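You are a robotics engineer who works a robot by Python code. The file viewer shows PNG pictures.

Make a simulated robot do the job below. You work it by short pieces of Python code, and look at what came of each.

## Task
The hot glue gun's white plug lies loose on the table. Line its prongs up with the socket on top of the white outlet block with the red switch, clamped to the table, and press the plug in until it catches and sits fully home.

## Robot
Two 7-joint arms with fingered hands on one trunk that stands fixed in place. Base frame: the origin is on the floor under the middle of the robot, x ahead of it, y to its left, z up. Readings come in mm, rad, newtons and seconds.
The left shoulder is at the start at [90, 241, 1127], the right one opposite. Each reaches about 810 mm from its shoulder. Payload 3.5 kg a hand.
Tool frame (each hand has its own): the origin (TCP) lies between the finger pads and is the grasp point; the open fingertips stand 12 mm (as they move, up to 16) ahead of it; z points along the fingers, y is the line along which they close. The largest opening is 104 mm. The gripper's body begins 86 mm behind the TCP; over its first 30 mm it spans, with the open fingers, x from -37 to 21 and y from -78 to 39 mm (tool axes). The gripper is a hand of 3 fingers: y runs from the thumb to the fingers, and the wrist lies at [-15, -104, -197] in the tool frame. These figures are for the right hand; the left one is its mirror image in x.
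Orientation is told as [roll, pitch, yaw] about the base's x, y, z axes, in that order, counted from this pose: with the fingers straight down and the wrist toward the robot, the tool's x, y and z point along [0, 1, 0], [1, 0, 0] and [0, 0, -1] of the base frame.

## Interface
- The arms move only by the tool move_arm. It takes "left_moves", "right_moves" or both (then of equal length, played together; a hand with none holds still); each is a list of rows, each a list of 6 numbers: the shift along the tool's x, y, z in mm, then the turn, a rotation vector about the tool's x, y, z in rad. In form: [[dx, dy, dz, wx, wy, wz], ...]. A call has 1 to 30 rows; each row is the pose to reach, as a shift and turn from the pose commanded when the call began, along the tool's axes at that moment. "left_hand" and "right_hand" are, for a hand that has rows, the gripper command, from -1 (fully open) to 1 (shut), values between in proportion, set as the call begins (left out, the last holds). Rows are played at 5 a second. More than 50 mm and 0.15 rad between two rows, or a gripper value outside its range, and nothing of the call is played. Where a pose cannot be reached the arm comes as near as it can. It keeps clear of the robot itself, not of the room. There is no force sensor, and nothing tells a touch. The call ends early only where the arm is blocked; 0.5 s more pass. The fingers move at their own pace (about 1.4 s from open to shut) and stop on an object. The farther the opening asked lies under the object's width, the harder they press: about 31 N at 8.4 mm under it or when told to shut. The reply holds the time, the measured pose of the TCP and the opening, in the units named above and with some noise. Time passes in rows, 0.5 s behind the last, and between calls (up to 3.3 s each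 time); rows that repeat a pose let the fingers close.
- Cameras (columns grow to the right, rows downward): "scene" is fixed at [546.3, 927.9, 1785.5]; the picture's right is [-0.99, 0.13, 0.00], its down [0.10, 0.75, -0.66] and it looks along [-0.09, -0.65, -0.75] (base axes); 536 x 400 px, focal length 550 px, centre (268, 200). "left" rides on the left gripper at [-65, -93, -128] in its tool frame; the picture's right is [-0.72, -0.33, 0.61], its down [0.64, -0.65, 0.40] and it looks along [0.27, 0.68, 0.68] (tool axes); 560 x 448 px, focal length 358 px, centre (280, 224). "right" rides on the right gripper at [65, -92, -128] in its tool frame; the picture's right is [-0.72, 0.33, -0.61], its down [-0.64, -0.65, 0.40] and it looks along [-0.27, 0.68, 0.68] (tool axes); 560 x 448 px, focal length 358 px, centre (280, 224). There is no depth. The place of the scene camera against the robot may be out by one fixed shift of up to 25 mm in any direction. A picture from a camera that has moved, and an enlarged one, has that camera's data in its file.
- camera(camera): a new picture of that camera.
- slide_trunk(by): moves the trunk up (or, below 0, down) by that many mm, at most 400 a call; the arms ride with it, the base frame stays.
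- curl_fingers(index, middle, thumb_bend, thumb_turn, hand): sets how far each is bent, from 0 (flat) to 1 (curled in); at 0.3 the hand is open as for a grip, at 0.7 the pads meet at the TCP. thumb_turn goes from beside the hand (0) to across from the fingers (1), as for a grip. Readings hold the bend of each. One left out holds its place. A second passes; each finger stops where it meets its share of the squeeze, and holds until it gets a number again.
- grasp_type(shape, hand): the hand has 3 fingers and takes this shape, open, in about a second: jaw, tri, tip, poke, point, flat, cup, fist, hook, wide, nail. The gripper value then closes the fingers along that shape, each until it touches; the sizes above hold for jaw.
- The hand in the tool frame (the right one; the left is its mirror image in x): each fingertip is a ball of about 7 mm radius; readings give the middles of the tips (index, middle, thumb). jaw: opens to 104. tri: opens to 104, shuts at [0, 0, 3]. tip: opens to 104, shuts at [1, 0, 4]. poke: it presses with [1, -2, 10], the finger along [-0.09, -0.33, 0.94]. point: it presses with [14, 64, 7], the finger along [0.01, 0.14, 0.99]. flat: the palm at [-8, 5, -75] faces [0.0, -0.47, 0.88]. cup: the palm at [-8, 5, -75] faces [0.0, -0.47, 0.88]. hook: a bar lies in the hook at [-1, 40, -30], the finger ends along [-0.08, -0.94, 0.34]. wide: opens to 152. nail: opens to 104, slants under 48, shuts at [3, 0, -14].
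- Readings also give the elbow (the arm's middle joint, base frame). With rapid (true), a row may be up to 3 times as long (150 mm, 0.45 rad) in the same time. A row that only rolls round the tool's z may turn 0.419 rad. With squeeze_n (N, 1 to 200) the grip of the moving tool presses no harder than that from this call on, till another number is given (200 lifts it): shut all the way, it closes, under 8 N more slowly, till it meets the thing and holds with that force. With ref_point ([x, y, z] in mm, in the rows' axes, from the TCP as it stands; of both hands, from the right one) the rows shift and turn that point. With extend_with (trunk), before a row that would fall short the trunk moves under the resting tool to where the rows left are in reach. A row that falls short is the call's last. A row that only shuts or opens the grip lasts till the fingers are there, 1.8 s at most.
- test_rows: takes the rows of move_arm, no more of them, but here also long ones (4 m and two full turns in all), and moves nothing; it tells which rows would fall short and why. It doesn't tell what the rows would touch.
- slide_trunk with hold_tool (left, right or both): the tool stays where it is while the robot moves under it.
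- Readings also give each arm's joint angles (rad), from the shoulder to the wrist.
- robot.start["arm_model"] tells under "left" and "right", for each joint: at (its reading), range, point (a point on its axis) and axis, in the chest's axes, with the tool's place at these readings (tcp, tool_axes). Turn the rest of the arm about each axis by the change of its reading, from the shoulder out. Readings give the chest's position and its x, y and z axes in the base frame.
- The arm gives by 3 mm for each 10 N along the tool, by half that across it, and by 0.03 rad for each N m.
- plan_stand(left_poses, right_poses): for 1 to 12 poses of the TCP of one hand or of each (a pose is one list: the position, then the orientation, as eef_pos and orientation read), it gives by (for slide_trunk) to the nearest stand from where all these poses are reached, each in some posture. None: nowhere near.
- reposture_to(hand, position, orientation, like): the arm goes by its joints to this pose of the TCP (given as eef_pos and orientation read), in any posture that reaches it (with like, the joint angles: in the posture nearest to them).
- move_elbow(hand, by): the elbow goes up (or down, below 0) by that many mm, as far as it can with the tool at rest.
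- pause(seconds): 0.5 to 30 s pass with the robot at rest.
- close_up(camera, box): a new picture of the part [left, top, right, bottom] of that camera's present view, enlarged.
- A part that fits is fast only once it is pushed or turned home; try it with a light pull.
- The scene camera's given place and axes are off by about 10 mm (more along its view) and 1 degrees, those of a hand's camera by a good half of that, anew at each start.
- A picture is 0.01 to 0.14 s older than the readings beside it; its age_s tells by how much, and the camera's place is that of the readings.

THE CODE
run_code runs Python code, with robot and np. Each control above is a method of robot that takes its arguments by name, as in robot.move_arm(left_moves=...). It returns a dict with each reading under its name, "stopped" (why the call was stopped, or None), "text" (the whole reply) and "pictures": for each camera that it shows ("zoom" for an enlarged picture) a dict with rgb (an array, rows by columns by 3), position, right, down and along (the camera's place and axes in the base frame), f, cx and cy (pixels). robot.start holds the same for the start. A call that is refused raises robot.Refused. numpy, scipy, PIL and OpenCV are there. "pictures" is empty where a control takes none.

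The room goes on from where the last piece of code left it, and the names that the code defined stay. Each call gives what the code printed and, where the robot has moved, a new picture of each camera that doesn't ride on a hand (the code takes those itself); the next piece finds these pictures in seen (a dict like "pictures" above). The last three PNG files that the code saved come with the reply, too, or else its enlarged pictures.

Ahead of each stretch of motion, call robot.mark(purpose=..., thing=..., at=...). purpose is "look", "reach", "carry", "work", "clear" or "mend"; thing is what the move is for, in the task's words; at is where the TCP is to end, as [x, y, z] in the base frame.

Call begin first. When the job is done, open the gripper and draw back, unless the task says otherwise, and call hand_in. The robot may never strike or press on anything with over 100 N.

Request:
begin()

```text
The code runs in /workdir/runs/start0.
clock: 0.0
left_eef_pos: [328.7, 461.1, 1069.1]
left_orientation: [0.0, 0.001, 0.0]
left_opening: 103.6
left_shape: jaw
left_bend: [0.3, 0.3, 0.3, 0.97]
left_fingertips: [[-6.3, 57.8, 2.8], [11.2, 59.4, 4.3], [0.3, -58.0, 2.6]]
left_joint angles: [-0.08, 1.175, 1.216, 2.238, 1.538, -1.915, 0.309]
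left_elbow: [73.6, 531.4, 1038.4]
right_eef_pos: [490.6, -19.7, 1064.3]
right_orientation: [0.0, -0.001, -0.001]
right_opening: 103.8
right_shape: jaw
right_bend: [0.3, 0.3, 0.3, 0.97]
right_fingertips: [[6.0, 58.0, 2.6], [-10.9, 58.9, 4.2], [-0.4, -58.9, 1.9]]
right_joint angles: [2.131, 0.333, -1.504, 1.895, -1.833, 1.628, -1.595]
right_elbow: [365.9, -313.7, 1233.0]
trunk travel left (down, up): [-225.0, 529.0]
chest position: [70.8, -0.7, 1130.5]
chest axes: [[0.9807, 0.0004, -0.1953], [-0.0004, 1.0, 0.0], [0.1953, 0.0001, 0.9807]]
at 0 s; pictures: scene
```

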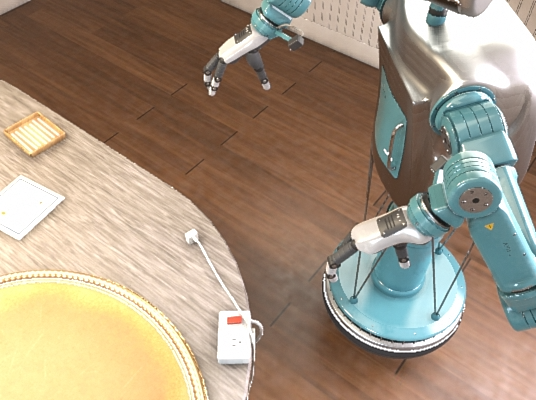

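```python
from PIL import Image
import json
print({k:v for k,v in robot.start.items() if k not in('pictures',)})
for k,p in robot.start['pictures'].items():
    print(k,{a:b for a,b in p.items() if a!='rgb'})
def save(p,name):
    Image.fromarray(np.asarray(p['rgb']).astype(np.uint8)).save(name)
def info(p): return {a:b for a,b in p.items() if a!='rgb'}
r=robot.close_up(camera='scene',box=[160,210,230,262]); z1=r['pictures']['zoom']; save(z1,'a.png'); print(info(z1), z1['rgb'].shape)
r=robot.close_up(camera='scene',box=[190,295,290,375]); z2=r['pictures']['zoom']; save(z2,'b.png'); print(info(z2))
r=robot.camera(camera='left'); l0=r['pictures']['left']; save(l0,'c.png'); print(info(l0))
```

```text
{'stopped': None, 'text': 'clock: 0.0\nleft_eef_pos: [328.7, 461.1, 1069.1]\nleft_orientation: [0.0, 0.001, 0.0]\nleft_opening: 103.6\nleft_shape: jaw\nleft_bend: [0.3, 0.3, 0.3, 0.97]\nleft_fingertips: [[-6.3, 57.8, 2.8], [11.2, 59.4, 4.3], [0.3, -58.0, 2.6]]\nleft_joint angles: [-0.08, 1.175, 1.216, 2.238, 1.538, -1.915, 0.309]\nleft_elbow: [73.6, 531.4, 1038.4]\nright_eef_pos: [490.6, -19.7, 1064.3]\nright_orientation: [0.0, -0.001, -0.001]\nright_opening: 103.8\nright_shape: jaw\nright_bend: [0.3, 0.3, 0.3, 0.97]\nright_fingertips: [[6.0, 58.0, 2.6], [-10.9, 58.9, 4.2], [-0.4, -58.9, 1.9]]\nright_joint angles: [2.131, 0.333, -1.504, 1.895, -1.833, 1.628, -1.595]\nright_elbow: [365.9, -313.7, 1233.0]\ntrunk travel left (down, up): [-225.0, 529.0]\nchest position: [70.8, -0.7, 1130.5]\nchest axes: [[0.9807, 0.0004, -0.1953], [-0.0004, 1.0, 0.0], [0.1953, 0.0001, 0.9807]]', 'clock': 0.0, 'left_eef_pos': [328.7, 461.1, 1069.1], 'left_orientation': [0.0, 0.001, 0.0], 'left_opening': 103.6, 'left_shape': 'jaw', 'left_bend': [0.3, 0.3, 0.3, 0.97], 'left_fingertips': [[-6.3, 57.8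, 2.8], [11.2, 59.4, 4.3], [0.3, -58.0, 2.6]], 'left_joint angles': [-0.08, 1.175, 1.216, 2.238, 1.538, -1.915, 0.309], 'left_elbow': [73.6, 531.4, 1038.4], 'right_eef_pos': [490.6, -19.7, 1064.3], 'right_orientation': [0.0, -0.001, -0.001], 'right_opening': 103.8, 'right_shape': 'jaw', 'right_bend': [0.3, 0.3, 0.3, 0.97], 'right_fingertips': [[6.0, 58.0, 2.6], [-10.9, 58.9, 4.2], [-0.4, -58.9, 1.9]], 'right_joint angles': [2.131, 0.333, -1.504, 1.895, -1.833, 1.628, -1.595], 'right_elbow': [365.9, -313.7, 1233.0], 'trunk travel left (down, up)': [-225.0, 529.0], 'chest position': [70.8, -0.7, 1130.5], 'chest axes': [[0.9807, 0.0004, -0.1953], [-0.0004, 1.0, 0.0], [0.1953, 0.0001, 0.9807]], 'arm_model': {'left': {'at': [-0.08029, 1.17426, 1.21702, 2.23716, 1.53833, -1.91498, 0.30805], 'range': [[-1.15192, 2.96706], [-0.40143, 2.56563], [-2.56563, 2.56563], [0.03491, 2.51327], [-2.86234, 2.86234], [-2.00713, 2.00713], [-3.00197, 3.00197]], 'point': [[20.0, 173.5, 0.0], [20.0, 240.5, 0.0], [17.2, 324.0, -34.8], [22.6, 529.1, -92.1], [60.0, 531.0, -6.3], [125.3, 477.0, 162.9], [166.4, 476.9, 126.3]], 'axis': [[0.0, -1.0, 0.0], [0.9968, 0.0, -0.0802], [0.031, -0.9224, 0.385], [0.9094, -0.1338, -0.3938], [-0.3452, 0.2854, -0.8941], [-0.2024, -0.9529, -0.226], [-0.7462, 0.0006, 0.6657]], 'slides': [False, False, False, False, False, False, False], 'tcp': [266.3, 461.7, -10.1], 'tool_axes': [[0.0005, 1.0, -0.0003], [0.9807, -0.0005, 0.1953], [0.1953, -0.0004, -0.9807]]}, 'right': {'at': [2.13087, 0.33336, -1.50465, 1.89578, -1.83225, 1.62874, -1.59575], 'range': [[-1.15192, 2.96706], [-0.40143, 2.56563], [-2.56563, 2.56563], [0.03491, 2.51327], [-2.86234, 2.86234], [-2.00713, 2.00713], [-3.00197, 3.00197]], 'point': [[20.0, -173.5, 0.0], [20.0, -240.5, 0.0], [92.4, -270.1, 45.4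], [268.4, -312.1, 158.0], [290.0, -223.5, 178.8], [285.0, -34.5, 189.7], [326.0, -34.5, 153.0]], 'axis': [[0.0, -1.0, 0.0], [0.5312, 0.0, -0.8472], [0.8006, -0.3272, 0.502], [-0.5484, -0.0624, 0.8339], [-0.0267, 0.998, 0.0571], [-0.6657, 0.0249, -0.7458], [0.7461, 0.0, -0.6659]], 'slides': [False, False, False, False, False, False, False], 'tcp': [425.9, -19.4, 16.6], 'tool_axes': [[0.0, 1.0, 0.0], [0.9808, 0.0, 0.1951], [0.1951, 0.0, -0.9808]]}}}
scene {'position': array([ 546.3,  927.9, 1785.5]), 'right': array([-0.991 ,  0.1342,  0.    ]), 'down': array([ 0.1011,  0.7469, -0.6572]), 'along': array([-0.0882, -0.6513, -0.7537]), 'f': 549.5, 'cx': 268.0, 'cy': 200.0, 'age_s': 0.026}
right {'position': array([ 397.3,   45.9, 1192.1]), 'right': array([ 0.3271, -0.7192,  0.6129]), 'down': array([-0.6523, -0.6411, -0.4043]), 'along': array([ 0.6838, -0.2676, -0.6789]), 'f': 357.8, 'cx': 280.0, 'cy': 224.0, 'age_s': 0.031}
left {'position': array([ 237.1,  398. , 1196.8]), 'right': array([-0.3247, -0.7198, -0.6136]), 'down': array([-0.6525,  0.6401, -0.4057]), 'along': array([ 0.6848,  0.2686, -0.6775]), 'f': 357.8, 'cx': 280.0, 'cy': 224.0, 'age_s': 0.051}
{'position': array([ 546.3,  927.9, 1785.5]), 'right': array([-0.991 ,  0.1342,  0.    ]), 'down': array([ 0.1011,  0.7469, -0.6572]), 'along': array([-0.0882, -0.6513, -0.7537]), 'f': 4207.6, 'cx': 827.0, 'cy': -75.7, 'age_s': 0.026} (400, 536, 3)
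{'position': array([ 546.3,  927.9, 1785.5]), 'right': array([-0.991 ,  0.1342,  0.    ]), 'down': array([ 0.1011,  0.7469, -0.6572]), 'along': array([-0.0882, -0.6513, -0.7537]), 'f': 2747.5, 'cx': 408.0, 'cy': -475.0, 'age_s': 0.026}
{'position': array([ 237.1,  398. , 1196.8]), 'right': array([-0.3247, -0.7198, -0.6136]), 'down': array([-0.6525,  0.6401, -0.4057]), 'along': array([ 0.6848,  0.2686, -0.6775]), 'f': 357.8, 'cx': 280.0, 'cy': 224.0, 'age_s': 0.051}
at 0 s; pictures: a.png, b.png, c.png
```

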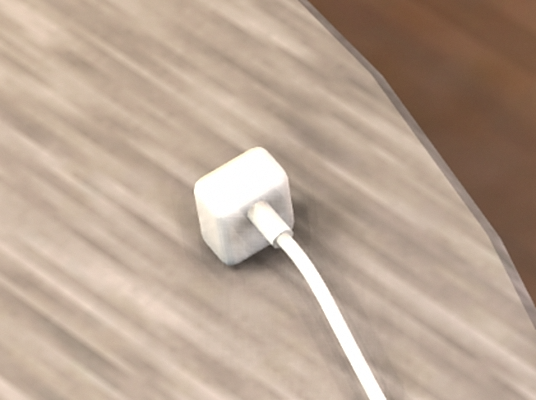

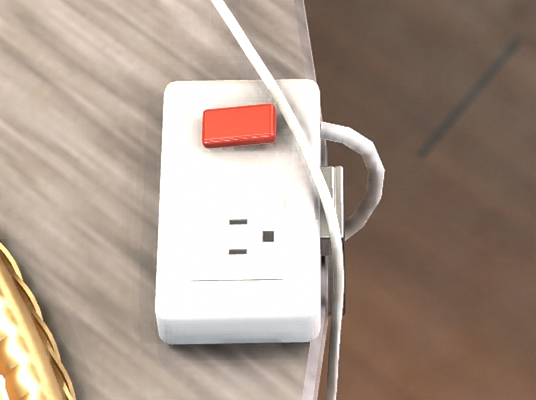

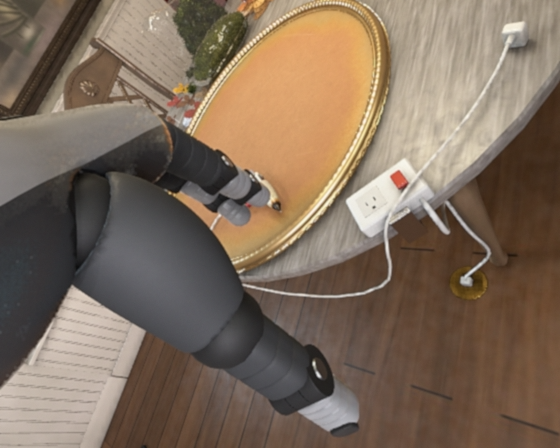

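```python
r=robot.close_up(camera='left',box=[480,0,560,64]); z3=r['pictures']['zoom']; save(z3,'a.png'); print(info(z3), z3['rgb'].shape)
r=robot.close_up(camera='left',box=[335,150,460,250]); z4=r['pictures']['zoom']; save(z4,'b.png'); print(info(z4))
r=robot.camera(camera='right'); r0=r['pictures']['right']; save(r0,'c.png'); print(info(r0))
```

```text
{'position': array([ 237.1,  398. , 1196.8]), 'right': array([-0.3247, -0.7198, -0.6136]), 'down': array([-0.6525,  0.6401, -0.4057]), 'along': array([ 0.6848,  0.2686, -0.6775]), 'f': 2504.8, 'cx': -1400.0, 'cy': 1568.0, 'age_s': 0.051} (448, 560, 3)
{'position': array([ 237.1,  398. , 1196.8]), 'right': array([-0.3247, -0.7198, -0.6136]), 'down': array([-0.6525,  0.6401, -0.4057]), 'along': array([ 0.6848,  0.2686, -0.6775]), 'f': 1603.1, 'cx': -246.4, 'cy': 331.5, 'age_s': 0.051}
{'position': array([ 397.3,   45.9, 1192.1]), 'right': array([ 0.3271, -0.7192,  0.6129]), 'down': array([-0.6523, -0.6411, -0.4043]), 'along': array([ 0.6838, -0.2676, -0.6789]), 'f': 357.8, 'cx': 280.0, 'cy': 224.0, 'age_s': 0.031}
at 0 s; pictures: a.png, b.png, c.png
```

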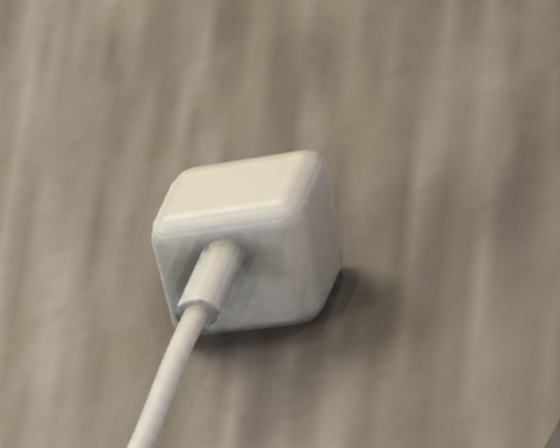

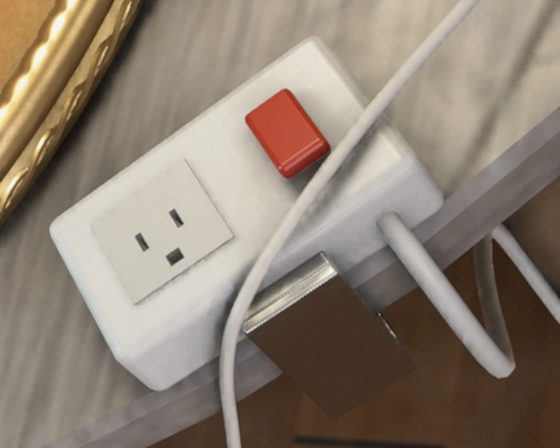

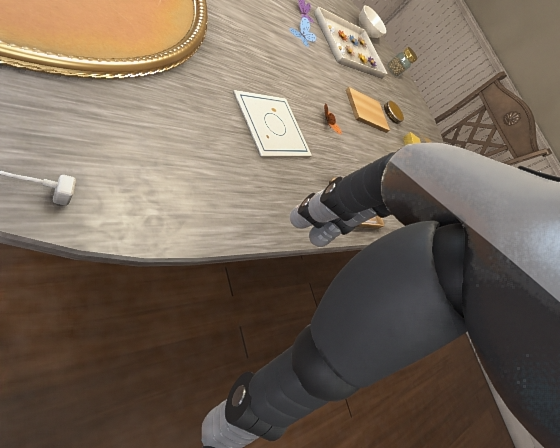

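```python
r=robot.close_up(camera='right',box=[25,160,105,224]); z5=r['pictures']['zoom']; save(z5,'a.png'); print(info(z5), z5['rgb'].shape)
def ray(p,u,v):
    d=np.array(p['along'])+np.array(p['right'])*(u-p['cx'])/p['f']+np.array(p['down'])*(v-p['cy'])/p['f']
    return np.array(p['position'],float), d/np.linalg.norm(d)
def tri(*obs):
    A=np.zeros((3,3));b=np.zeros(3); rays=[ray(*o) for o in obs]
    for o,d in rays:
        M=np.eye(3)-np.outer(d,d);A+=M;b+=M@o
    x=np.linalg.solve(A,b)
    return x,[round(float(np.linalg.norm(np.cross(x-o,d))),1) for o,d in rays]
def proj(p,X):
    d=np.array(X,float)-p['position']; z=d@p['along']
    return np.array([p['cx']+p['f']*(d@p['right'])/z,p['cy']+p['f']*(d@p['down'])/z])
def onz(p,u,v,z):
    o,d=ray(p,u,v); return o+d*(z-o[2])/d[2]
np.set_printoptions(precision=3,suppress=True)
print('cord exit',tri((z1,283,238),(z3,197,310)))
print('ground',tri((z2,268,237),(z4,175,257)))
print('slots',tri((z2,238,222),(z4,176,217)),tri((z2,238,252),(z4,141,242)))
r=robot.close_up(camera='left',box=[170,130,330,300]); z6=r['pictures']['zoom']; save(z6,'b.png')
```

```text
{'position': array([ 397.3,   45.9, 1192.1]), 'right': array([ 0.3271, -0.7192,  0.6129]), 'down': array([-0.6523, -0.6411, -0.4043]), 'along': array([ 0.6838, -0.2676, -0.6789]), 'f': 2504.8, 'cx': 1785.0, 'cy': 448.0, 'age_s': 0.031} (448, 560, 3)
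cord exit (array([605.664, 167.157, 797.251]), [4.9, 4.9])
ground (array([537.275, 426.463, 799.47 ]), [6.0, 6.0])
slots (array([548.174, 418.796, 800.191]), [6.1, 6.1]) (array([549.421, 431.495, 800.207]), [6.1, 6.1])
at 0 s; pictures: a.png, b.png
```

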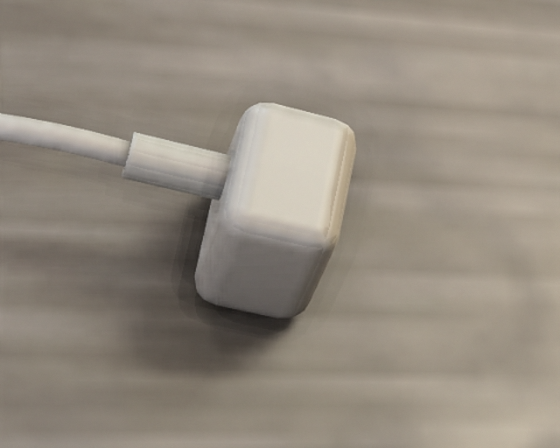

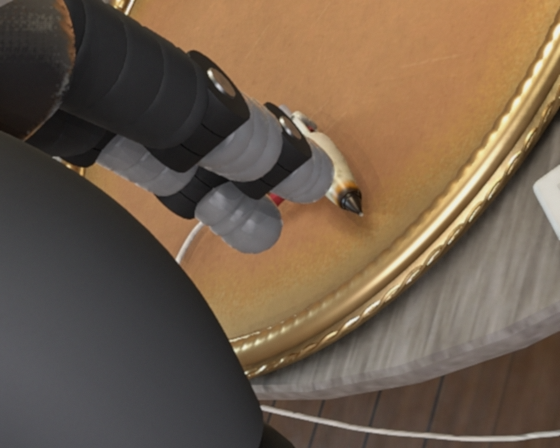

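```python
# corners: A = +x,+y(cord side) ; B=+x,-y ; C=-x,-y; D=-x,+y
A=[(z5,255,103),(z3,155,230),(z1,218,219)]
B=[(z5,355,125),(z3,182,168),(z1,194,185)]
C=[(z5,337,245),(z3,319,149),(z1,261,146)]
D=[(z5,220,225),(z3,297,213),(z1,289,178)]
for n,o in zip('ABCD',(A,B,C,D)):
    print(n,tri(*o), tri(*o[:2]))
print('Dbot',tri((z5,195,297),(z3,317,322)), tri((z5,195,297),(z3,317,322),(z1,295,227)))
print('Cbot',tri((z5,300,320),(z3,344,260)))
print('relief end',tri((z5,130,157),(z3,197,310)), tri((z5,130,157),(z3,197,310),(z1,283,238)))
print('relief start',tri((z5,228,176),(z3,225,252)))
s0=robot.start['pictures']['scene']
# card corners
print('card',tri((s0,65,198),(r0,260,155)),tri((s0,20,239),(r0,234,90)),tri((s0,20,176),(r0,311,155)))
# block
print('block',tri((z2,160,318),(z4,51,226)),tri((z2,166,81),(z4,316,37)),tri((z2,318,81),(z4,412,156)),tri((z2,318,318),(z4,122,358)))
```

```text
A (array([627.48 , 153.082, 793.221]), [3.1, 6.2, 6.9]) (array([628.292, 150.605, 796.645]), [3.3, 3.3])
B (array([634.074, 141.064, 794.756]), [3.3, 5.8, 6.7]) (array([635.722, 138.667, 797.065]), [3.1, 3.1])
C (array([614.349, 129.095, 794.749]), [3.7, 5.5, 7.1]) (array([617.269, 126.523, 795.814]), [2.9, 2.9])
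D (array([606.02 , 141.727, 794.32 ]), [3.1, 5.9, 6.9]) (array([607.368, 139.298, 797.18 ]), [3.0, 3.0])
Dbot (array([608.461, 139.177, 770.116]), [2.6, 2.6]) (array([606.602, 141.334, 768.3  ]), [3.0, 5.1, 6.2])
Cbot (array([616.628, 126.409, 769.274]), [2.7, 2.7])
relief end (array([611.665, 157.037, 789.958]), [3.4, 3.4]) (array([609.612, 159.443, 787.996]), [3.5, 6.0, 6.8])
relief start (array([618.443, 145.848, 790.306]), [3.0, 3.0])
card (array([921.342, -22.627, 771.02 ]), [0.4, 0.4]) (array([1011.42 ,   91.511,  770.851]), [1.0, 1.0]) (array([1042.143, -113.105,  771.044]), [0.5, 0.5])
block (array([581.905, 451.555, 795.21 ]), [6.7, 6.7]) (array([570.186, 352.484, 797.601]), [4.8, 4.8]) (array([510.382, 360.347, 800.685]), [7.1, 7.1]) (array([522.873, 458.769, 794.598]), [7.7, 7.7])
at 0 s; pictures: none, as the robot has not moved
```

```python
import cv2
def rect(p,z,x0,x1,y0,y1,s):
    # picture up = +x, right = -y
    xs=np.arange(x1,x0,-1/s); ys=np.arange(y1,y0,-1/s)
    X,Y=np.meshgrid(xs,ys,indexing='ij')
    d=np.stack([X,Y,np.full_like(X,z)],-1)-p['position']
    zz=d@p['along']
    u=p['cx']+p['f']*(d@p['right'])/zz-0.5; v=p['cy']+p['f']*(d@p['down'])/zz-0.5
    return cv2.remap(np.asarray(p['rgb']).astype(np.uint8),u.astype(np.float32),v.astype(np.float32),cv2.INTER_CUBIC)
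zl=robot.close_up(camera='left',box=[420,0,560,112])['pictures']['zoom']
zr=robot.close_up(camera='right',box=[0,130,140,242])['pictures']['zoom']
zs=robot.close_up(camera='scene',box=[135,190,255,280])['pictures']['zoom']
ims=[rect(p,769,550,700,70,220,3) for p in (zl,zr,zs)]
Image.fromarray(np.hstack(ims)).save('a.png')
ims=[rect(p,769,450,900,50,550,1.2) for p in (l0,r0,s0)]
Image.fromarray(np.hstack(ims)).save('b.png')
```

```text
at 0 s; pictures: a.png, b.png
```

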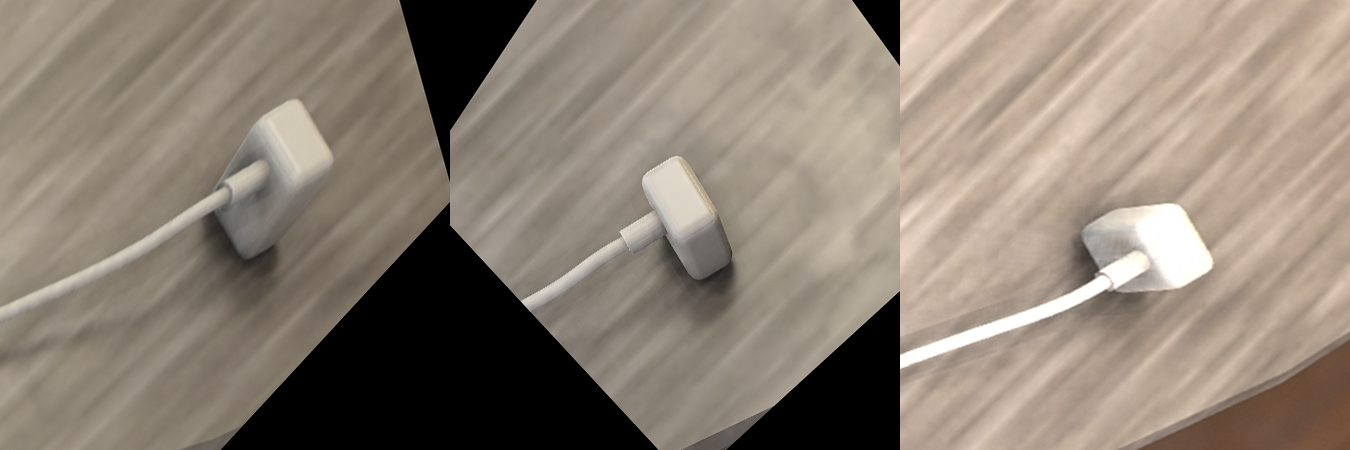

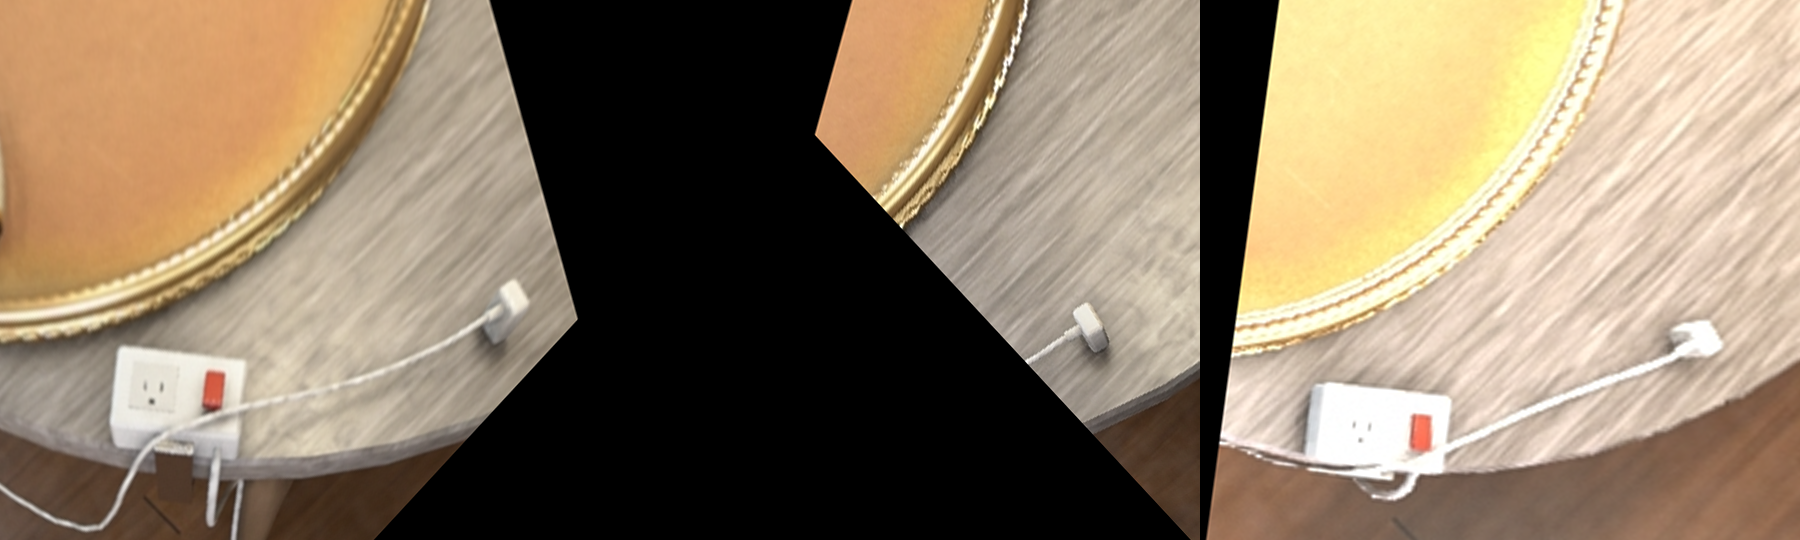

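```python
from scipy.spatial.transform import Rotation as Rot, Slerp
R0=np.array([[0,1,0],[1,0,0],[0,0,-1.]]).T
def RR(rpy): return Rot.from_euler('xyz',rpy).as_matrix()@R0
def rpy_of(R): return Rot.from_matrix(R@R0.T).as_euler('xyz')
cmd={'p':np.array(robot.start['left_eef_pos']),'R':RR([0,0,0])}
def rows_for(poses):
    out=[]
    for p,R in poses:
        out.append([float(x) for x in np.r_[cmd['R'].T@(np.array(p)-cmd['p']),Rot.from_matrix(cmd['R'].T@R).as_rotvec()]])
    return out
d2r=np.pi/180
poses=[([480,295,975],RR([0,0,15*d2r])),([612,145,870],RR([0,0,29*d2r])),([617,138,790],RR([0,0,29*d2r])),([617,138,860],RR([0,0,29*d2r])),([560,280,880],RR([0,0,58*d2r])),([548,425,860],RR([0,0,84*d2r])),([548,425,815],RR([0,0,84*d2r]))]
r=robot.test_rows(left_moves=rows_for(poses)); print(r['text'])
```

```text
left hand would fall short: row 2, 3, 4, 5 (row 2: joint 1, 2 at its end (1 is at the shoulder); short by 54.0 mm and 0.07 rad; another posture of the arm reaches the last pose; with extend_with the robot looks for a place from which the rows are in reach)
left fingertips at the last pose, as now bent (base frame): [[561.0, 482.0, 812.0], [544.0, 485.0, 811.0], [543.0, 367.0, 813.0]]
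at 0 s; pictures: scene
```

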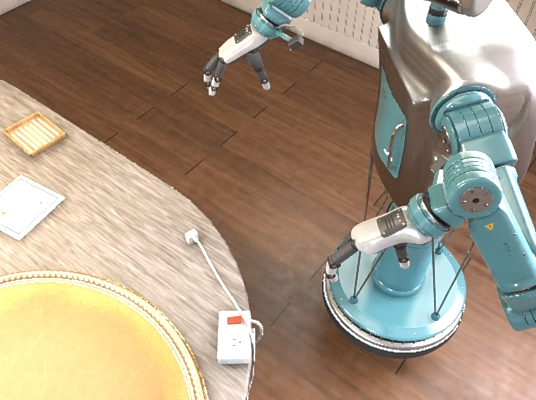

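```python
from scipy.optimize import least_squares
AM=robot.start['arm_model']
chest_p=np.array(robot.start['chest position']); chest_R=np.array(robot.start['chest axes']).T
def fk(q,hand='left',cp=None,cR=None,full=False):
    m=AM[hand]; cp=chest_p if cp is None else cp; cR=chest_R if cR is None else cR
    R=np.eye(3); t=np.zeros(3); pts=[]
    for i in range(7):
        a=np.array(m['axis'][i]); a=a/np.linalg.norm(a); p=np.array(m['point'][i])
        pts.append(cp+cR@(R@p+t))
        Ri=Rot.from_rotvec(a*(q[i]-m['at'][i])).as_matrix()
        t=t+R@(p-Ri@p); R=R@Ri
    P=cp+cR@(R@np.array(m['tcp'])+t); RT=cR@R@np.array(m['tool_axes']).T
    return (P,RT,np.array(pts)) if full else (P,RT)
def ik(p,R,q0,hand='left',cp=None,w=0.5):
    rg=np.array(AM[hand]['range']); q0=np.clip(q0,rg[:,0]+0.021,rg[:,1]-0.021)
    def f(q):
        P,RT=fk(q,hand,cp)
        return np.r_[P-p,200*Rot.from_matrix(RT@R.T).as_rotvec(),w*(q-q0)]
    s=least_squares(f,q0,bounds=(rg[:,0]+0.02,rg[:,1]-0.02))
    return s.x,np.linalg.norm(s.fun[:6])
q0=np.array(AM['left']['at']); print(fk(q0,full=True))
rng=np.random.default_rng(0)
def sols(p,R,hand='left',cp=None,n=25):
    rg=np.array(AM[hand]['range']); out=[]
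    for i in range(n):
        q,e=ik(np.array(p,float),R,rng.uniform(rg[:,0],rg[:,1]),hand,cp,w=0.05)
        if e<1: out.append(q)
    return out
for p,y in (([617,138,790],29),([548,425,815],84)):
    print(p,y)
    S=sols(p,RR([0,0,y*d2r]))
    for q in sorted(S,key=lambda q:(q[2]>0,q[5]>0,q[0])): print(q,fk(q,full=True)[2][3])
print(robot.plan_stand(left_poses=[[617,138,790,0,0,29*d2r],[548,425,815,0,0,84*d2r]])['text'])
```

```text
(array([ 329.803,  461.106, 1068.587]), array([[ 0.,  1.,  0.],
       [ 1., -0., -0.],
       [-0.,  0., -1.]]), array([[  90.345,  172.808, 1126.594],
       [  90.318,  239.808, 1126.594],
       [  80.742,  323.303, 1093.012],
       [  74.765,  528.4  , 1035.764],
       [ 128.199,  530.323, 1112.604],
       [ 225.305,  476.366, 1265.785],
       [ 258.464,  476.279, 1221.864]]))
[617, 138, 790] 29
[ 0.72  -0.329 -0.079  1.458 -0.632 -1.468  0.564] [257.343 140.25  894.3  ]
[ 0.763 -0.123 -0.323  1.458 -0.401 -1.581  0.762] [273.251 193.923 889.532]
[ 1.06   0.278 -0.965  1.457  0.204 -1.635  1.296] [326.293 300.021 946.436]
[ 1.299  0.379 -1.341  1.457  0.49  -1.544  1.546] [ 352.447  325.534 1001.271]
[ 2.001  0.136 -2.46   1.457  1.193 -0.95   2.084] [ 388.531  263.015 1174.523]
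[ 2.041  0.082 -2.546  1.457  1.25  -0.881  2.116] [ 387.364  248.57  1185.363]
[ 0.717 -0.381 -0.017  1.457  2.456  1.434 -2.622] [254.46  127.157 898.258]
[ 0.778 -0.083 -0.372  1.457  2.789  1.598 -2.337] [277.165 204.434 890.787]
[ 1.24   0.363 -1.251  1.457 -2.715  1.571 -1.65 ] [346.796 321.542 987.651]
[ 1.673  0.361 -1.902  1.457 -2.293  1.309 -1.298] [ 379.823  320.982 1089.653]
[ 1.773  0.319 -2.06   1.457 -2.198  1.222 -1.225] [ 384.627  310.589 1114.794]
[ 2.041  0.081 -2.546  1.457 -1.891  0.882 -1.025] [ 387.373  248.447 1185.334]
[548, 425, 815] 84
[ 0.889  0.677 -0.562  1.553  0.219 -1.987  1.663] [265.108 416.915 953.819]
[ 0.889  0.677 -0.562  1.553  0.219 -1.987  1.663] [265.108 416.915 953.82 ]
[ 0.889  0.677 -0.562  1.553  0.219 -1.987  1.663] [265.108 416.915 953.82 ]
[ 1.223  0.885 -1.147  1.553  0.654 -1.843  1.988] [ 276.907  456.814 1027.281]
[ 1.463  0.923 -1.504  1.553  0.837 -1.731  2.111] [ 286.208  463.048 1066.916]
[ 1.883  0.855 -2.132  1.553  1.123 -1.488  2.274] [ 306.777  451.525 1136.215]
[ 1.939  0.829 -2.224  1.553  1.168 -1.443  2.294] [ 310.517  446.857 1146.949]
[ 2.112  0.695 -2.546  1.553  1.341 -1.256  2.357] [ 325.869  420.796 1186.011]
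[ 1.054  0.815 -0.877  1.553 -2.66   1.919 -1.278] [270.758 444.291 994.693]
[ 1.811  0.88  -2.02   1.553 -2.071  1.538 -0.893] [ 302.594  455.908 1123.299]
[ 2.056  0.75  -2.433  1.553 -1.865  1.328 -0.804] [ 320.144  431.846 1172.119]
[-1.132  2.355  0.795  1.553  1.23  -1.378  2.32 ] [ 315.941  438.909 1161.644]
[-0.959  2.546  0.428  1.553  1.449 -1.135  2.38 ] [ 335.309  399.303 1206.055]
[-0.959  2.546  0.428  1.553  1.449 -1.135  2.38 ] [ 335.309  399.303 1206.055]
[ 0.796 -0.032  0.31   1.553 -0.81  -1.75   0.891] [283.151 238.92  892.961]
[-0.967  2.532  0.45   1.553 -1.707  1.151 -0.763] [ 334.146  402.286 1203.552]
[-0.96   2.546  0.429  1.553 -1.692  1.135 -0.761] [ 335.355  399.286 1205.946]
[ 0.835 -0.13   0.428  1.553  2.214  1.664 -2.324] [290.342 212.62  900.716]
[ 1.02  -0.381  0.818  1.553  1.904  1.37  -2.48 ] [314.784 147.102 945.508]
[ 2.112 -0.253  2.546  1.553 -0.006  0.38  -1.645] [ 376.972  180.128 1204.297]
by: 0.0
at 0 s; pictures: scene
```

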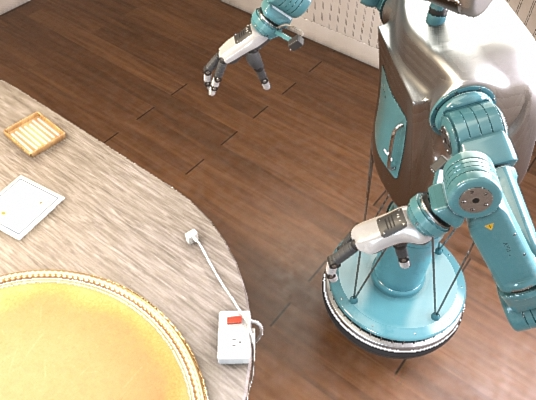

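```python
def show_path(qa,qb):
    for s in np.linspace(0,1,9):
        P,R,pts=fk(qa+(qb-qa)*s,full=True); print(round(s,2),P.round(),rpy_of(R).round(2),'elbow',pts[3].round(),'wrist',pts[5].round())
tp=np.array([545,245,925.]); tR=RR([0,0,24*d2r])
for like in ([1.2,0.5,-1.2,1.6,0.5,-1.6,1.45],[0.9,0.4,-0.6,1.6,0.2,-1.7,1.0]):
    q,e=ik(tp,tR,np.array(like)); print(q,e); show_path(q0,q)
for via in ([[420,440,930],[520,300,900]],[[450,461,900],[560,300,880]],[[380,300,950],[500,200,890]],[[560,430,960],[600,280,900]]):
    poses=[(via[0],RR([0,0,8*d2r])),(via[1],RR([0,0,20*d2r])),([612,145,860],RR([0,0,29*d2r])),([617,138,790],RR([0,0,29*d2r])),([617,138,860],RR([0,0,29*d2r])),([560,280,880],RR([0,0,58*d2r])),([548,425,860],RR([0,0,84*d2r])),([548,425,815],RR([0,0,84*d2r]))]
    print(via,robot.test_rows(left_moves=rows_for(poses))['text'][:260])
```

```text
[ 1.323  0.816 -1.036  2.036  0.719 -1.789  1.349] 0.0008404862252254852
0.0 [ 330.  461. 1069.] [-0. -0. -0.] elbow [  75.  528. 1036.] wrist [ 225.  476. 1266.]
0.12 [ 359.  448. 1038.] [-0.11  0.05  0.09] elbow [  96.  522. 1018.] wrist [ 262.  475. 1238.]
0.25 [ 391.  426. 1011.] [-0.18  0.11  0.16] elbow [ 122.  515. 1003.] wrist [ 301.  463. 1212.]
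0.38 [423. 397. 987.] [-0.22  0.16  0.22] elbow [152. 505. 994.] wrist [ 339.  438. 1190.]
0.5 [453. 363. 967.] [-0.22  0.2   0.26] elbow [183. 494. 991.] wrist [ 374.  402. 1173.]
0.62 [480. 327. 951.] [-0.19  0.2   0.31] elbow [215. 482. 994.] wrist [ 404.  358. 1159.]
0.75 [504. 293. 939.] [-0.14  0.18  0.35] elbow [ 246.  469. 1004.] wrist [ 425.  309. 1148.]
0.88 [525. 264. 930.] [-0.07  0.11  0.39] elbow [ 274.  456. 1021.] wrist [ 438.  260. 1136.]
1.0 [545. 245. 925.] [0.   0.   0.42] elbow [ 299.  443. 1043.] wrist [ 443.  216. 1122.]
[ 1.001  0.58  -0.588  2.036  0.418 -1.987  1.027] 0.0015617502005908148
0.0 [ 330.  461. 1069.] [-0. -0. -0.] elbow [  75.  528. 1036.] wrist [ 225.  476. 1266.]
0.12 [ 352.  463. 1033.] [-0.08  0.05  0.12] elbow [  90.  519. 1010.] wrist [ 254.  483. 1233.]
0.25 [377. 454. 998.] [-0.14  0.11  0.22] elbow [110. 508. 987.] wrist [ 287.  478. 1202.]
0.38 [405. 435. 967.] [-0.17  0.16  0.29] elbow [136. 494. 968.] wrist [ 323.  461. 1174.]
0.5 [435. 406. 942.] [-0.17  0.2   0.34] elbow [165. 477. 954.] wrist [ 359.  431. 1151.]
0.62 [465. 371. 925.] [-0.15  0.21  0.38] elbow [197. 459. 946.] wrist [ 392.  389. 1135.]
0.75 [495. 331. 916.] [-0.11  0.18  0.4 ] elbow [231. 438. 945.] wrist [ 418.  337. 1127.]
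0.88 [521. 288. 917.] [-0.05  0.11  0.42] elbow [264. 415. 951.] wrist [ 436.  278. 1123.]
1.0 [545. 245. 925.] [-0.   -0.    0.42] elbow [295. 392. 963.] wrist [ 443.  216. 1122.]
[[420, 440, 930], [520, 300, 900]] every row is in reach
left fingertips at the last pose, as now bent (base frame): [[561.0, 482.0, 812.0], [544.0, 485.0, 811.0], [543.0, 367.0, 813.0]]
[[450, 461, 900], [560, 300, 880]] every row is in reach
left fingertips at the last pose, as now bent (base frame): [[561.0, 482.0, 812.0], [544.0, 485.0, 811.0], [543.0, 367.0, 813.0]]
[[380, 300, 950], [500, 200, 890]] left hand would fall short: row 1, 2 (row 1: joint 4 at its end (1 is at the shoulder); short by 105.0 mm and 0.07 rad; another posture of the arm reaches the last pose; with extend_with the robot looks for a place from which the rows are in reach)
left finger
[[560, 430, 960], [600, 280, 900]] left hand would fall short: row 3, 4, 5, 6 (row 3: joint 1, 2 at its end (1 is at the shoulder); short by 59.0 mm and 0.07 rad; another posture of the arm reaches the last pose; with extend_with the robot looks for a place from which the rows are in reach)
lef
at 0 s; pictures: scene
```

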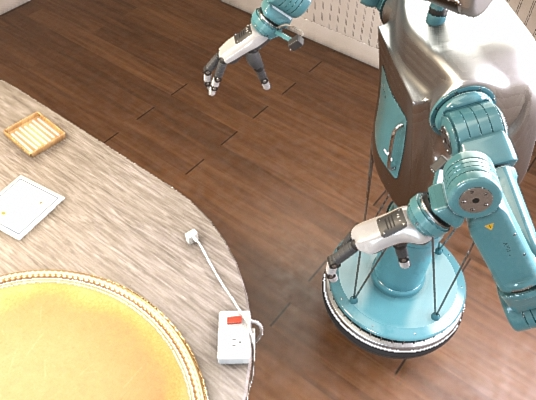

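```python
views=[]
def keep(r,p,tag):
    views.append(dict(tag=tag,pic=p,P=np.array(r['left_eef_pos']),R=RR(r['left_orientation']),tips=np.array(r['left_fingertips']),q=np.array(r['left_joint angles']) if 'left_joint angles' in r else None))
def short(r):
    print('stopped',r['stopped'],'t',r['clock'],'pos',r['left_eef_pos'],'ori',r['left_orientation'],'open',r['left_opening'],'tips',r['left_fingertips'],'bend',r['left_bend'],'q',r['left_joint angles'],'chest',r['chest position'])
tp=np.array([485,325,950.]); tR=RR([0,0,16*d2r])
q,e=ik(tp,tR,np.array([1.2,0.8,-0.9,2.1,0.7,-1.8,1.2])); print(q,e); show_path(q0,q)
robot.mark(purpose='reach',thing="hot glue gun's white plug",at=[617,138,790])
r=robot.reposture_to(hand='left',position=[float(x) for x in tp],orientation=[0,0,16*d2r],like=[float(x) for x in q]); print(r['text'])
cmd['p']=tp; cmd['R']=tR
r=robot.camera(camera='left'); l1=r['pictures']['left']; save(l1,'a.png'); print(info(l1)); print(r.keys())
c=proj(l1,[545,410,800]); print(c)
def zoom(cam,c,w):
    W,H=(536,400) if cam=='scene' else (560,448)
    h=w*H/W
    x0=min(max(c[0]-w/2,0),W-w); y0=min(max(c[1]-h/2,0),H-h)
    r=robot.close_up(camera=cam,box=[int(round(x0)),int(round(y0)),int(round(x0))+int(w),int(round(y0))+int(round(h))])
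    return r['pictures']['zoom'],r
l1z,rz=zoom('left',c,160); save(l1z,'b.png'); print(info(l1z))
```

```text
[ 1.12   1.196 -0.749  2.263  0.92  -1.624  1.134] 0.0014334952475888454
0.0 [ 330.  461. 1069.] [-0. -0. -0.] elbow [  75.  528. 1036.] wrist [ 225.  476. 1266.]
0.12 [ 358.  444. 1052.] [-0.04  0.02  0.04] elbow [  94.  527. 1032.] wrist [ 257.  464. 1250.]
0.25 [ 384.  425. 1036.] [-0.07  0.04  0.08] elbow [ 114.  526. 1030.] wrist [ 285.  446. 1236.]
0.38 [ 408.  404. 1022.] [-0.08  0.05  0.12] elbow [ 133.  524. 1031.] wrist [ 311.  425. 1222.]
0.5 [ 429.  384. 1007.] [-0.08  0.06  0.15] elbow [ 151.  522. 1034.] wrist [ 333.  401. 1209.]
0.62 [448. 365. 993.] [-0.07  0.06  0.18] elbow [ 167.  519. 1039.] wrist [ 351.  376. 1195.]
0.75 [463. 348. 979.] [-0.05  0.05  0.22] elbow [ 182.  517. 1046.] wrist [ 364.  352. 1180.]
0.88 [475. 334. 965.] [-0.03  0.03  0.25] elbow [ 195.  515. 1055.] wrist [ 374.  330. 1164.]
1.0 [485. 325. 950.] [0.   0.   0.28] elbow [ 205.  513. 1066.] wrist [ 380.  311. 1147.]
clock: 3.4
left_eef_pos: [484.0, 324.5, 950.7]
left_orientation: [-0.003, 0.004, 0.28]
left_opening: 103.6
left_shape: jaw
left_bend: [0.3, 0.3, 0.3, 0.97]
left_fingertips: [[-6.3, 57.8, 2.8], [11.2, 59.4, 4.3], [0.3, -58.0, 2.6]]
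left_joint angles: [1.082, 1.176, -0.698, 2.258, 0.915, -1.646, 1.117]
left_elbow: [206.3, 516.3, 1058.6]
right_eef_pos: [490.5, -19.7, 1064.6]
right_orientation: [0.0, -0.001, -0.001]
right_opening: 103.8
right_shape: jaw
right_bend: [0.3, 0.3, 0.3, 0.97]
right_fingertips: [[6.0, 58.0, 2.6], [-10.9, 58.9, 4.2], [-0.4, -58.9, 1.9]]
right_joint angles: [2.133, 0.333, -1.504, 1.895, -1.831, 1.63, -1.597]
right_elbow: [361.9, -312.2, 1230.9]
trunk travel left (down, up): [-225.0, 529.0]
chest position: [70.8, -0.7, 1130.2]
chest axes: [[0.9807, 0.0, -0.1955], [0.0, 1.0, 0.0], [0.1955, 0.0, 0.9807]]
{'position': array([ 413.5,  238. , 1078.9]), 'right': array([-0.118, -0.782, -0.612]), 'down': array([-0.805,  0.436, -0.402]), 'along': array([ 0.581,  0.445, -0.681]), 'f': 357.8, 'cx': 280.0, 'cy': 224.0, 'age_s': 0.04}
dict_keys(['stopped', 'text', 'taken', 'pictures'])
[301.463 308.619]
{'position': array([ 413.5,  238. , 1078.9]), 'right': array([-0.118, -0.782, -0.612]), 'down': array([-0.805,  0.436, -0.402]), 'along': array([ 0.581,  0.445, -0.681]), 'f': 1252.4, 'cx': 206.5, 'cy': -73.5, 'age_s': 0.04}
at 3 s; pictures: scene, a.png, b.png
```

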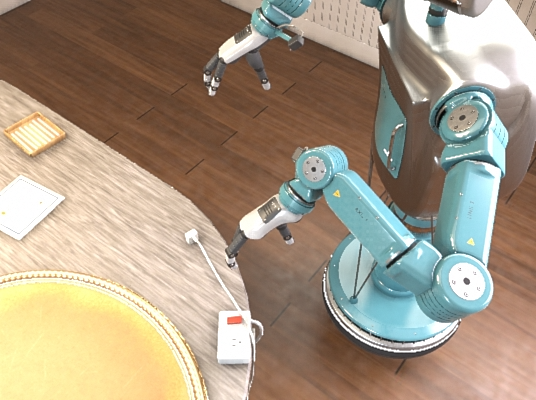

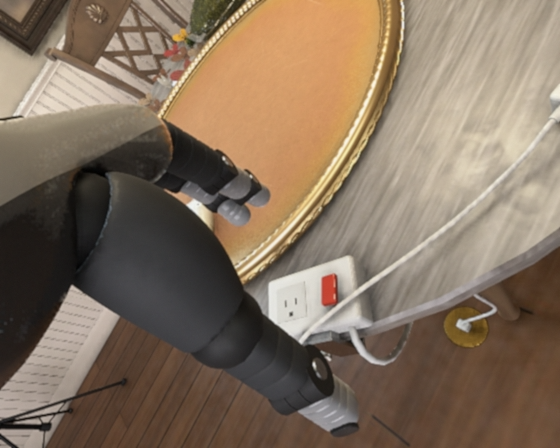

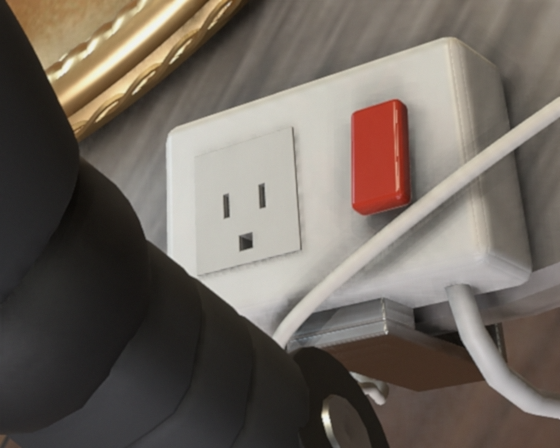

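```python
print(r['taken'])
l1s,_=zoom('left',(292,301),60); save(l1s,'a.png'); print(info(l1s))
l1p,_=zoom('left',(540,110),80); save(l1p,'b.png'); print(info(l1p))
print('ground',tri((z4,175,257),(l1z,246,242)),tri((z2,268,237),(z4,175,257),(l1z,246,242)))
print('slots',tri((z4,176,217),(l1z,262,196)),tri((z4,141,242),(l1z,226.5,206)))
poses=[([605,150,850],RR([0,0,29*d2r])),([617,138,790],RR([0,0,29*d2r])),([617,138,860],RR([0,0,29*d2r])),([560,280,880],RR([0,0,58*d2r])),([548,425,860],RR([0,0,84*d2r])),([548,425,815],RR([0,0,84*d2r]))]
print(robot.test_rows(left_moves=rows_for(poses))['text'])
```

```text
{'position': array([ 413.5,  238. , 1078.9]), 'right': array([-0.118, -0.782, -0.612]), 'down': array([-0.805,  0.436, -0.402]), 'along': array([ 0.581,  0.445, -0.681]), 'f': 3339.8, 'cx': 168.0, 'cy': -494.7, 'age_s': 0.04}
{'position': array([ 413.5,  238. , 1078.9]), 'right': array([-0.118, -0.782, -0.612]), 'down': array([-0.805,  0.436, -0.402]), 'along': array([ 0.581,  0.445, -0.681]), 'f': 2504.8, 'cx': -1400.0, 'cy': 1022.0, 'age_s': 0.04}
ground (array([543.281, 422.359, 799.275]), [0.7, 0.7]) (array([540.324, 425.195, 797.56 ]), [8.3, 4.1, 4.5])
slots (array([554.061, 414.484, 800.029]), [0.6, 0.6]) (array([555.929, 427.378, 799.247]), [0.5, 0.5])
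every row is in reach
left fingertips at the last pose, as now bent (base frame): [[560.0, 482.0, 812.0], [543.0, 485.0, 811.0], [542.0, 366.0, 813.0]]
at 3 s; pictures: scene, a.png, b.png
```

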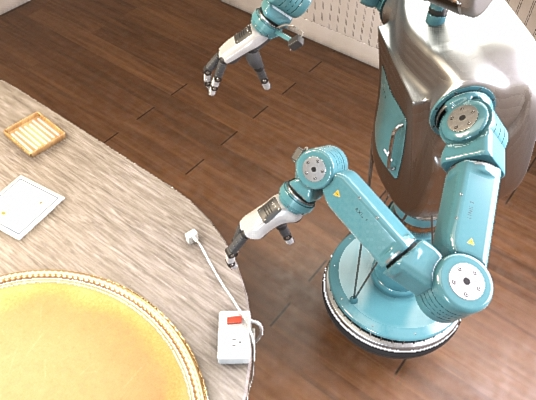

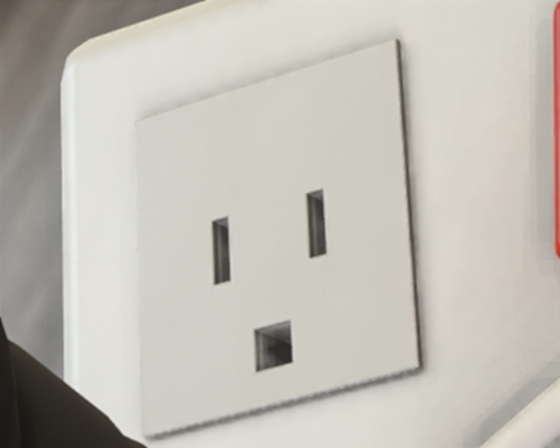

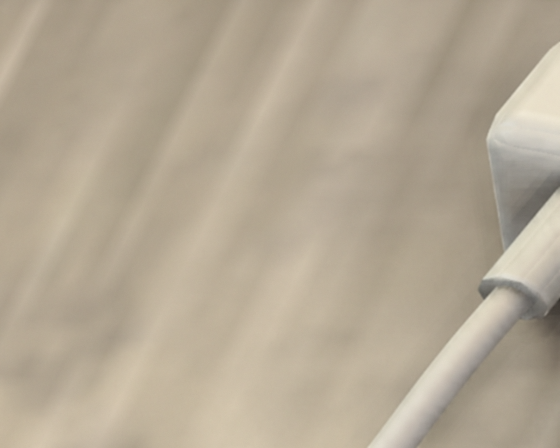

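```python
log=[]
def ease(n):
    s=np.arange(1,n+1)/n
    return 0.5*s+0.5*(s*s*(3-2*s)) 
def line(p1,R1,n,p0=None,Rs=None,e=True):
    p0=cmd['p'] if p0 is None else p0; Rs=cmd['R'] if Rs is None else Rs
    w=Rot.from_matrix(Rs.T@R1).as_rotvec()
    ss=ease(n) if e else np.arange(1,n+1)/n
    return [(p0+(np.array(p1,float)-p0)*s,Rs@Rot.from_rotvec(w*s).as_matrix()) for s in ss]
def play(poses,**kw):
    r=robot.move_arm(left_moves=rows_for(poses),**kw)
    cmd['p'],cmd['R']=np.array(poses[-1][0],float),poses[-1][1]
    short(r); print('cmd',cmd['p'],rpy_of(cmd['R'])); log.append(r)
    return r
gv=lambda o: 1-2*o/104
r=play(line([610,146,840],RR([0,0,29*d2r]),8),left_hand=gv(58))
l2=robot.camera(camera='left')['pictures']['left']; save(l2,'a.png'); print(info(l2))
c=proj(l2,[622,136,783]); print(c)
l2z,_=zoom('left',c,120); save(l2z,'b.png'); print(info(l2z))
r2=robot.camera(camera='right')['pictures']['right']; save(r2,'c.png')
```

```text
stopped None t 5.4 pos [611.6, 148.4, 840.1] ori [0.002, 0.0, 0.501] open 57.7 tips [[-6.3, 35.2, 4.3], [11.1, 35.6, 3.6], [0.3, -36.3, 3.0]] bend [0.48, 0.48, 0.49, 1.0] q [1.218, 0.375, -1.08, 1.571, 0.394, -1.721, 1.375] chest [70.9, -0.6, 1130.2]
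cmd [610. 146. 840.] [0.    0.    0.506]
{'position': array([562. ,  44.4, 968.4]), 'right': array([ 0.058, -0.787, -0.614]), 'down': array([-0.881,  0.249, -0.403]), 'along': array([ 0.47 ,  0.564, -0.679]), 'f': 357.8, 'cx': 280.0, 'cy': 224.0, 'age_s': 0.053}
[358.575 301.779]
{'position': array([562. ,  44.4, 968.4]), 'right': array([ 0.058, -0.787, -0.614]), 'down': array([-0.881,  0.249, -0.403]), 'along': array([ 0.47 ,  0.564, -0.679]), 'f': 1669.9, 'cx': -88.7, 'cy': -140.0, 'age_s': 0.053}
at 5 s; pictures: scene, a.png, b.png, c.png
```

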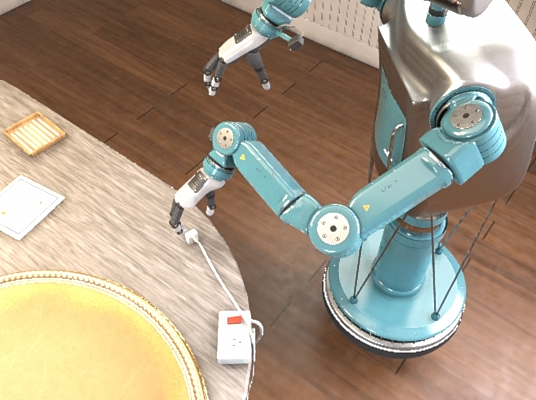

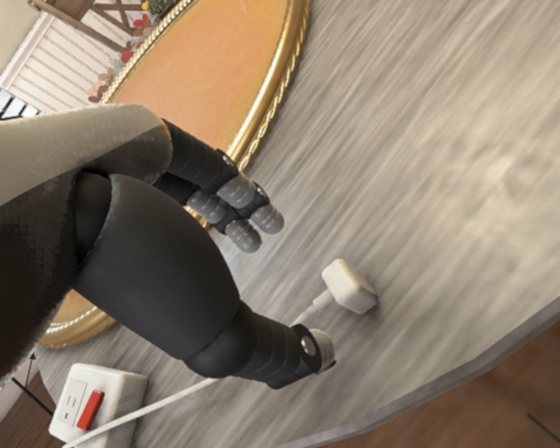

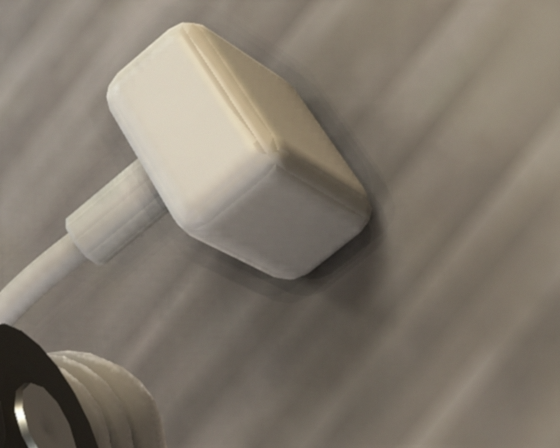

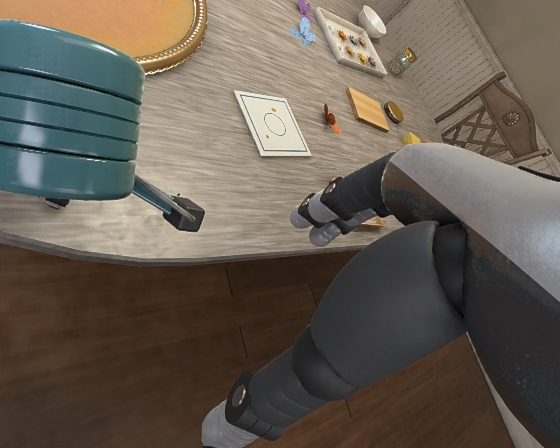

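```python
l2s,_=zoom('left',(80,405),80); save(l2s,'a.png'); print(info(l2s))
l2f,_=zoom('left',(250,215),100); save(l2f,'b.png'); print(info(l2f))
l2p,_=zoom('left',(348,287),80); print(info(l2p))
from PIL import ImageDraw
rr=log[-1]; P2=np.array(rr['left_eef_pos']); R2=RR(rr['left_orientation'])
im=Image.fromarray(l2['rgb']).resize((1120,896),Image.LANCZOS); d=ImageDraw.Draw(im)
for t in rr['left_fingertips']:
    X=P2+R2@np.array(t); u=proj(l2,X)*2; rad=2*7*l2['f']/np.linalg.norm(X-l2['position'])
    d.ellipse([u[0]-rad,u[1]-rad,u[0]+rad,u[1]+rad],outline='red')
im.save('c.png')
print(R2.T@(l2['position']-P2),R2.T@l2['right'],R2.T@l2['down'],R2.T@l2['along'])
```

```text
{'position': array([562. ,  44.4, 968.4]), 'right': array([ 0.058, -0.787, -0.614]), 'down': array([-0.881,  0.249, -0.403]), 'along': array([ 0.47 ,  0.564, -0.679]), 'f': 2504.8, 'cx': 1680.0, 'cy': -1043.0, 'age_s': 0.053}
{'position': array([562. ,  44.4, 968.4]), 'right': array([ 0.058, -0.787, -0.614]), 'down': array([-0.881,  0.249, -0.403]), 'along': array([ 0.47 ,  0.564, -0.679]), 'f': 2003.9, 'cx': 448.0, 'cy': 274.4, 'age_s': 0.053}
{'position': array([562. ,  44.4, 968.4]), 'right': array([ 0.058, -0.787, -0.614]), 'down': array([-0.881,  0.249, -0.403]), 'along': array([ 0.47 ,  0.564, -0.679]), 'f': 2504.8, 'cx': -196.0, 'cy': -217.0, 'age_s': 0.053}
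[ -67.139  -93.456 -128.435] [-0.72  -0.327  0.612] [ 0.641 -0.653  0.404] [0.267 0.683 0.679]
at 5 s; pictures: a.png, b.png, c.png
```

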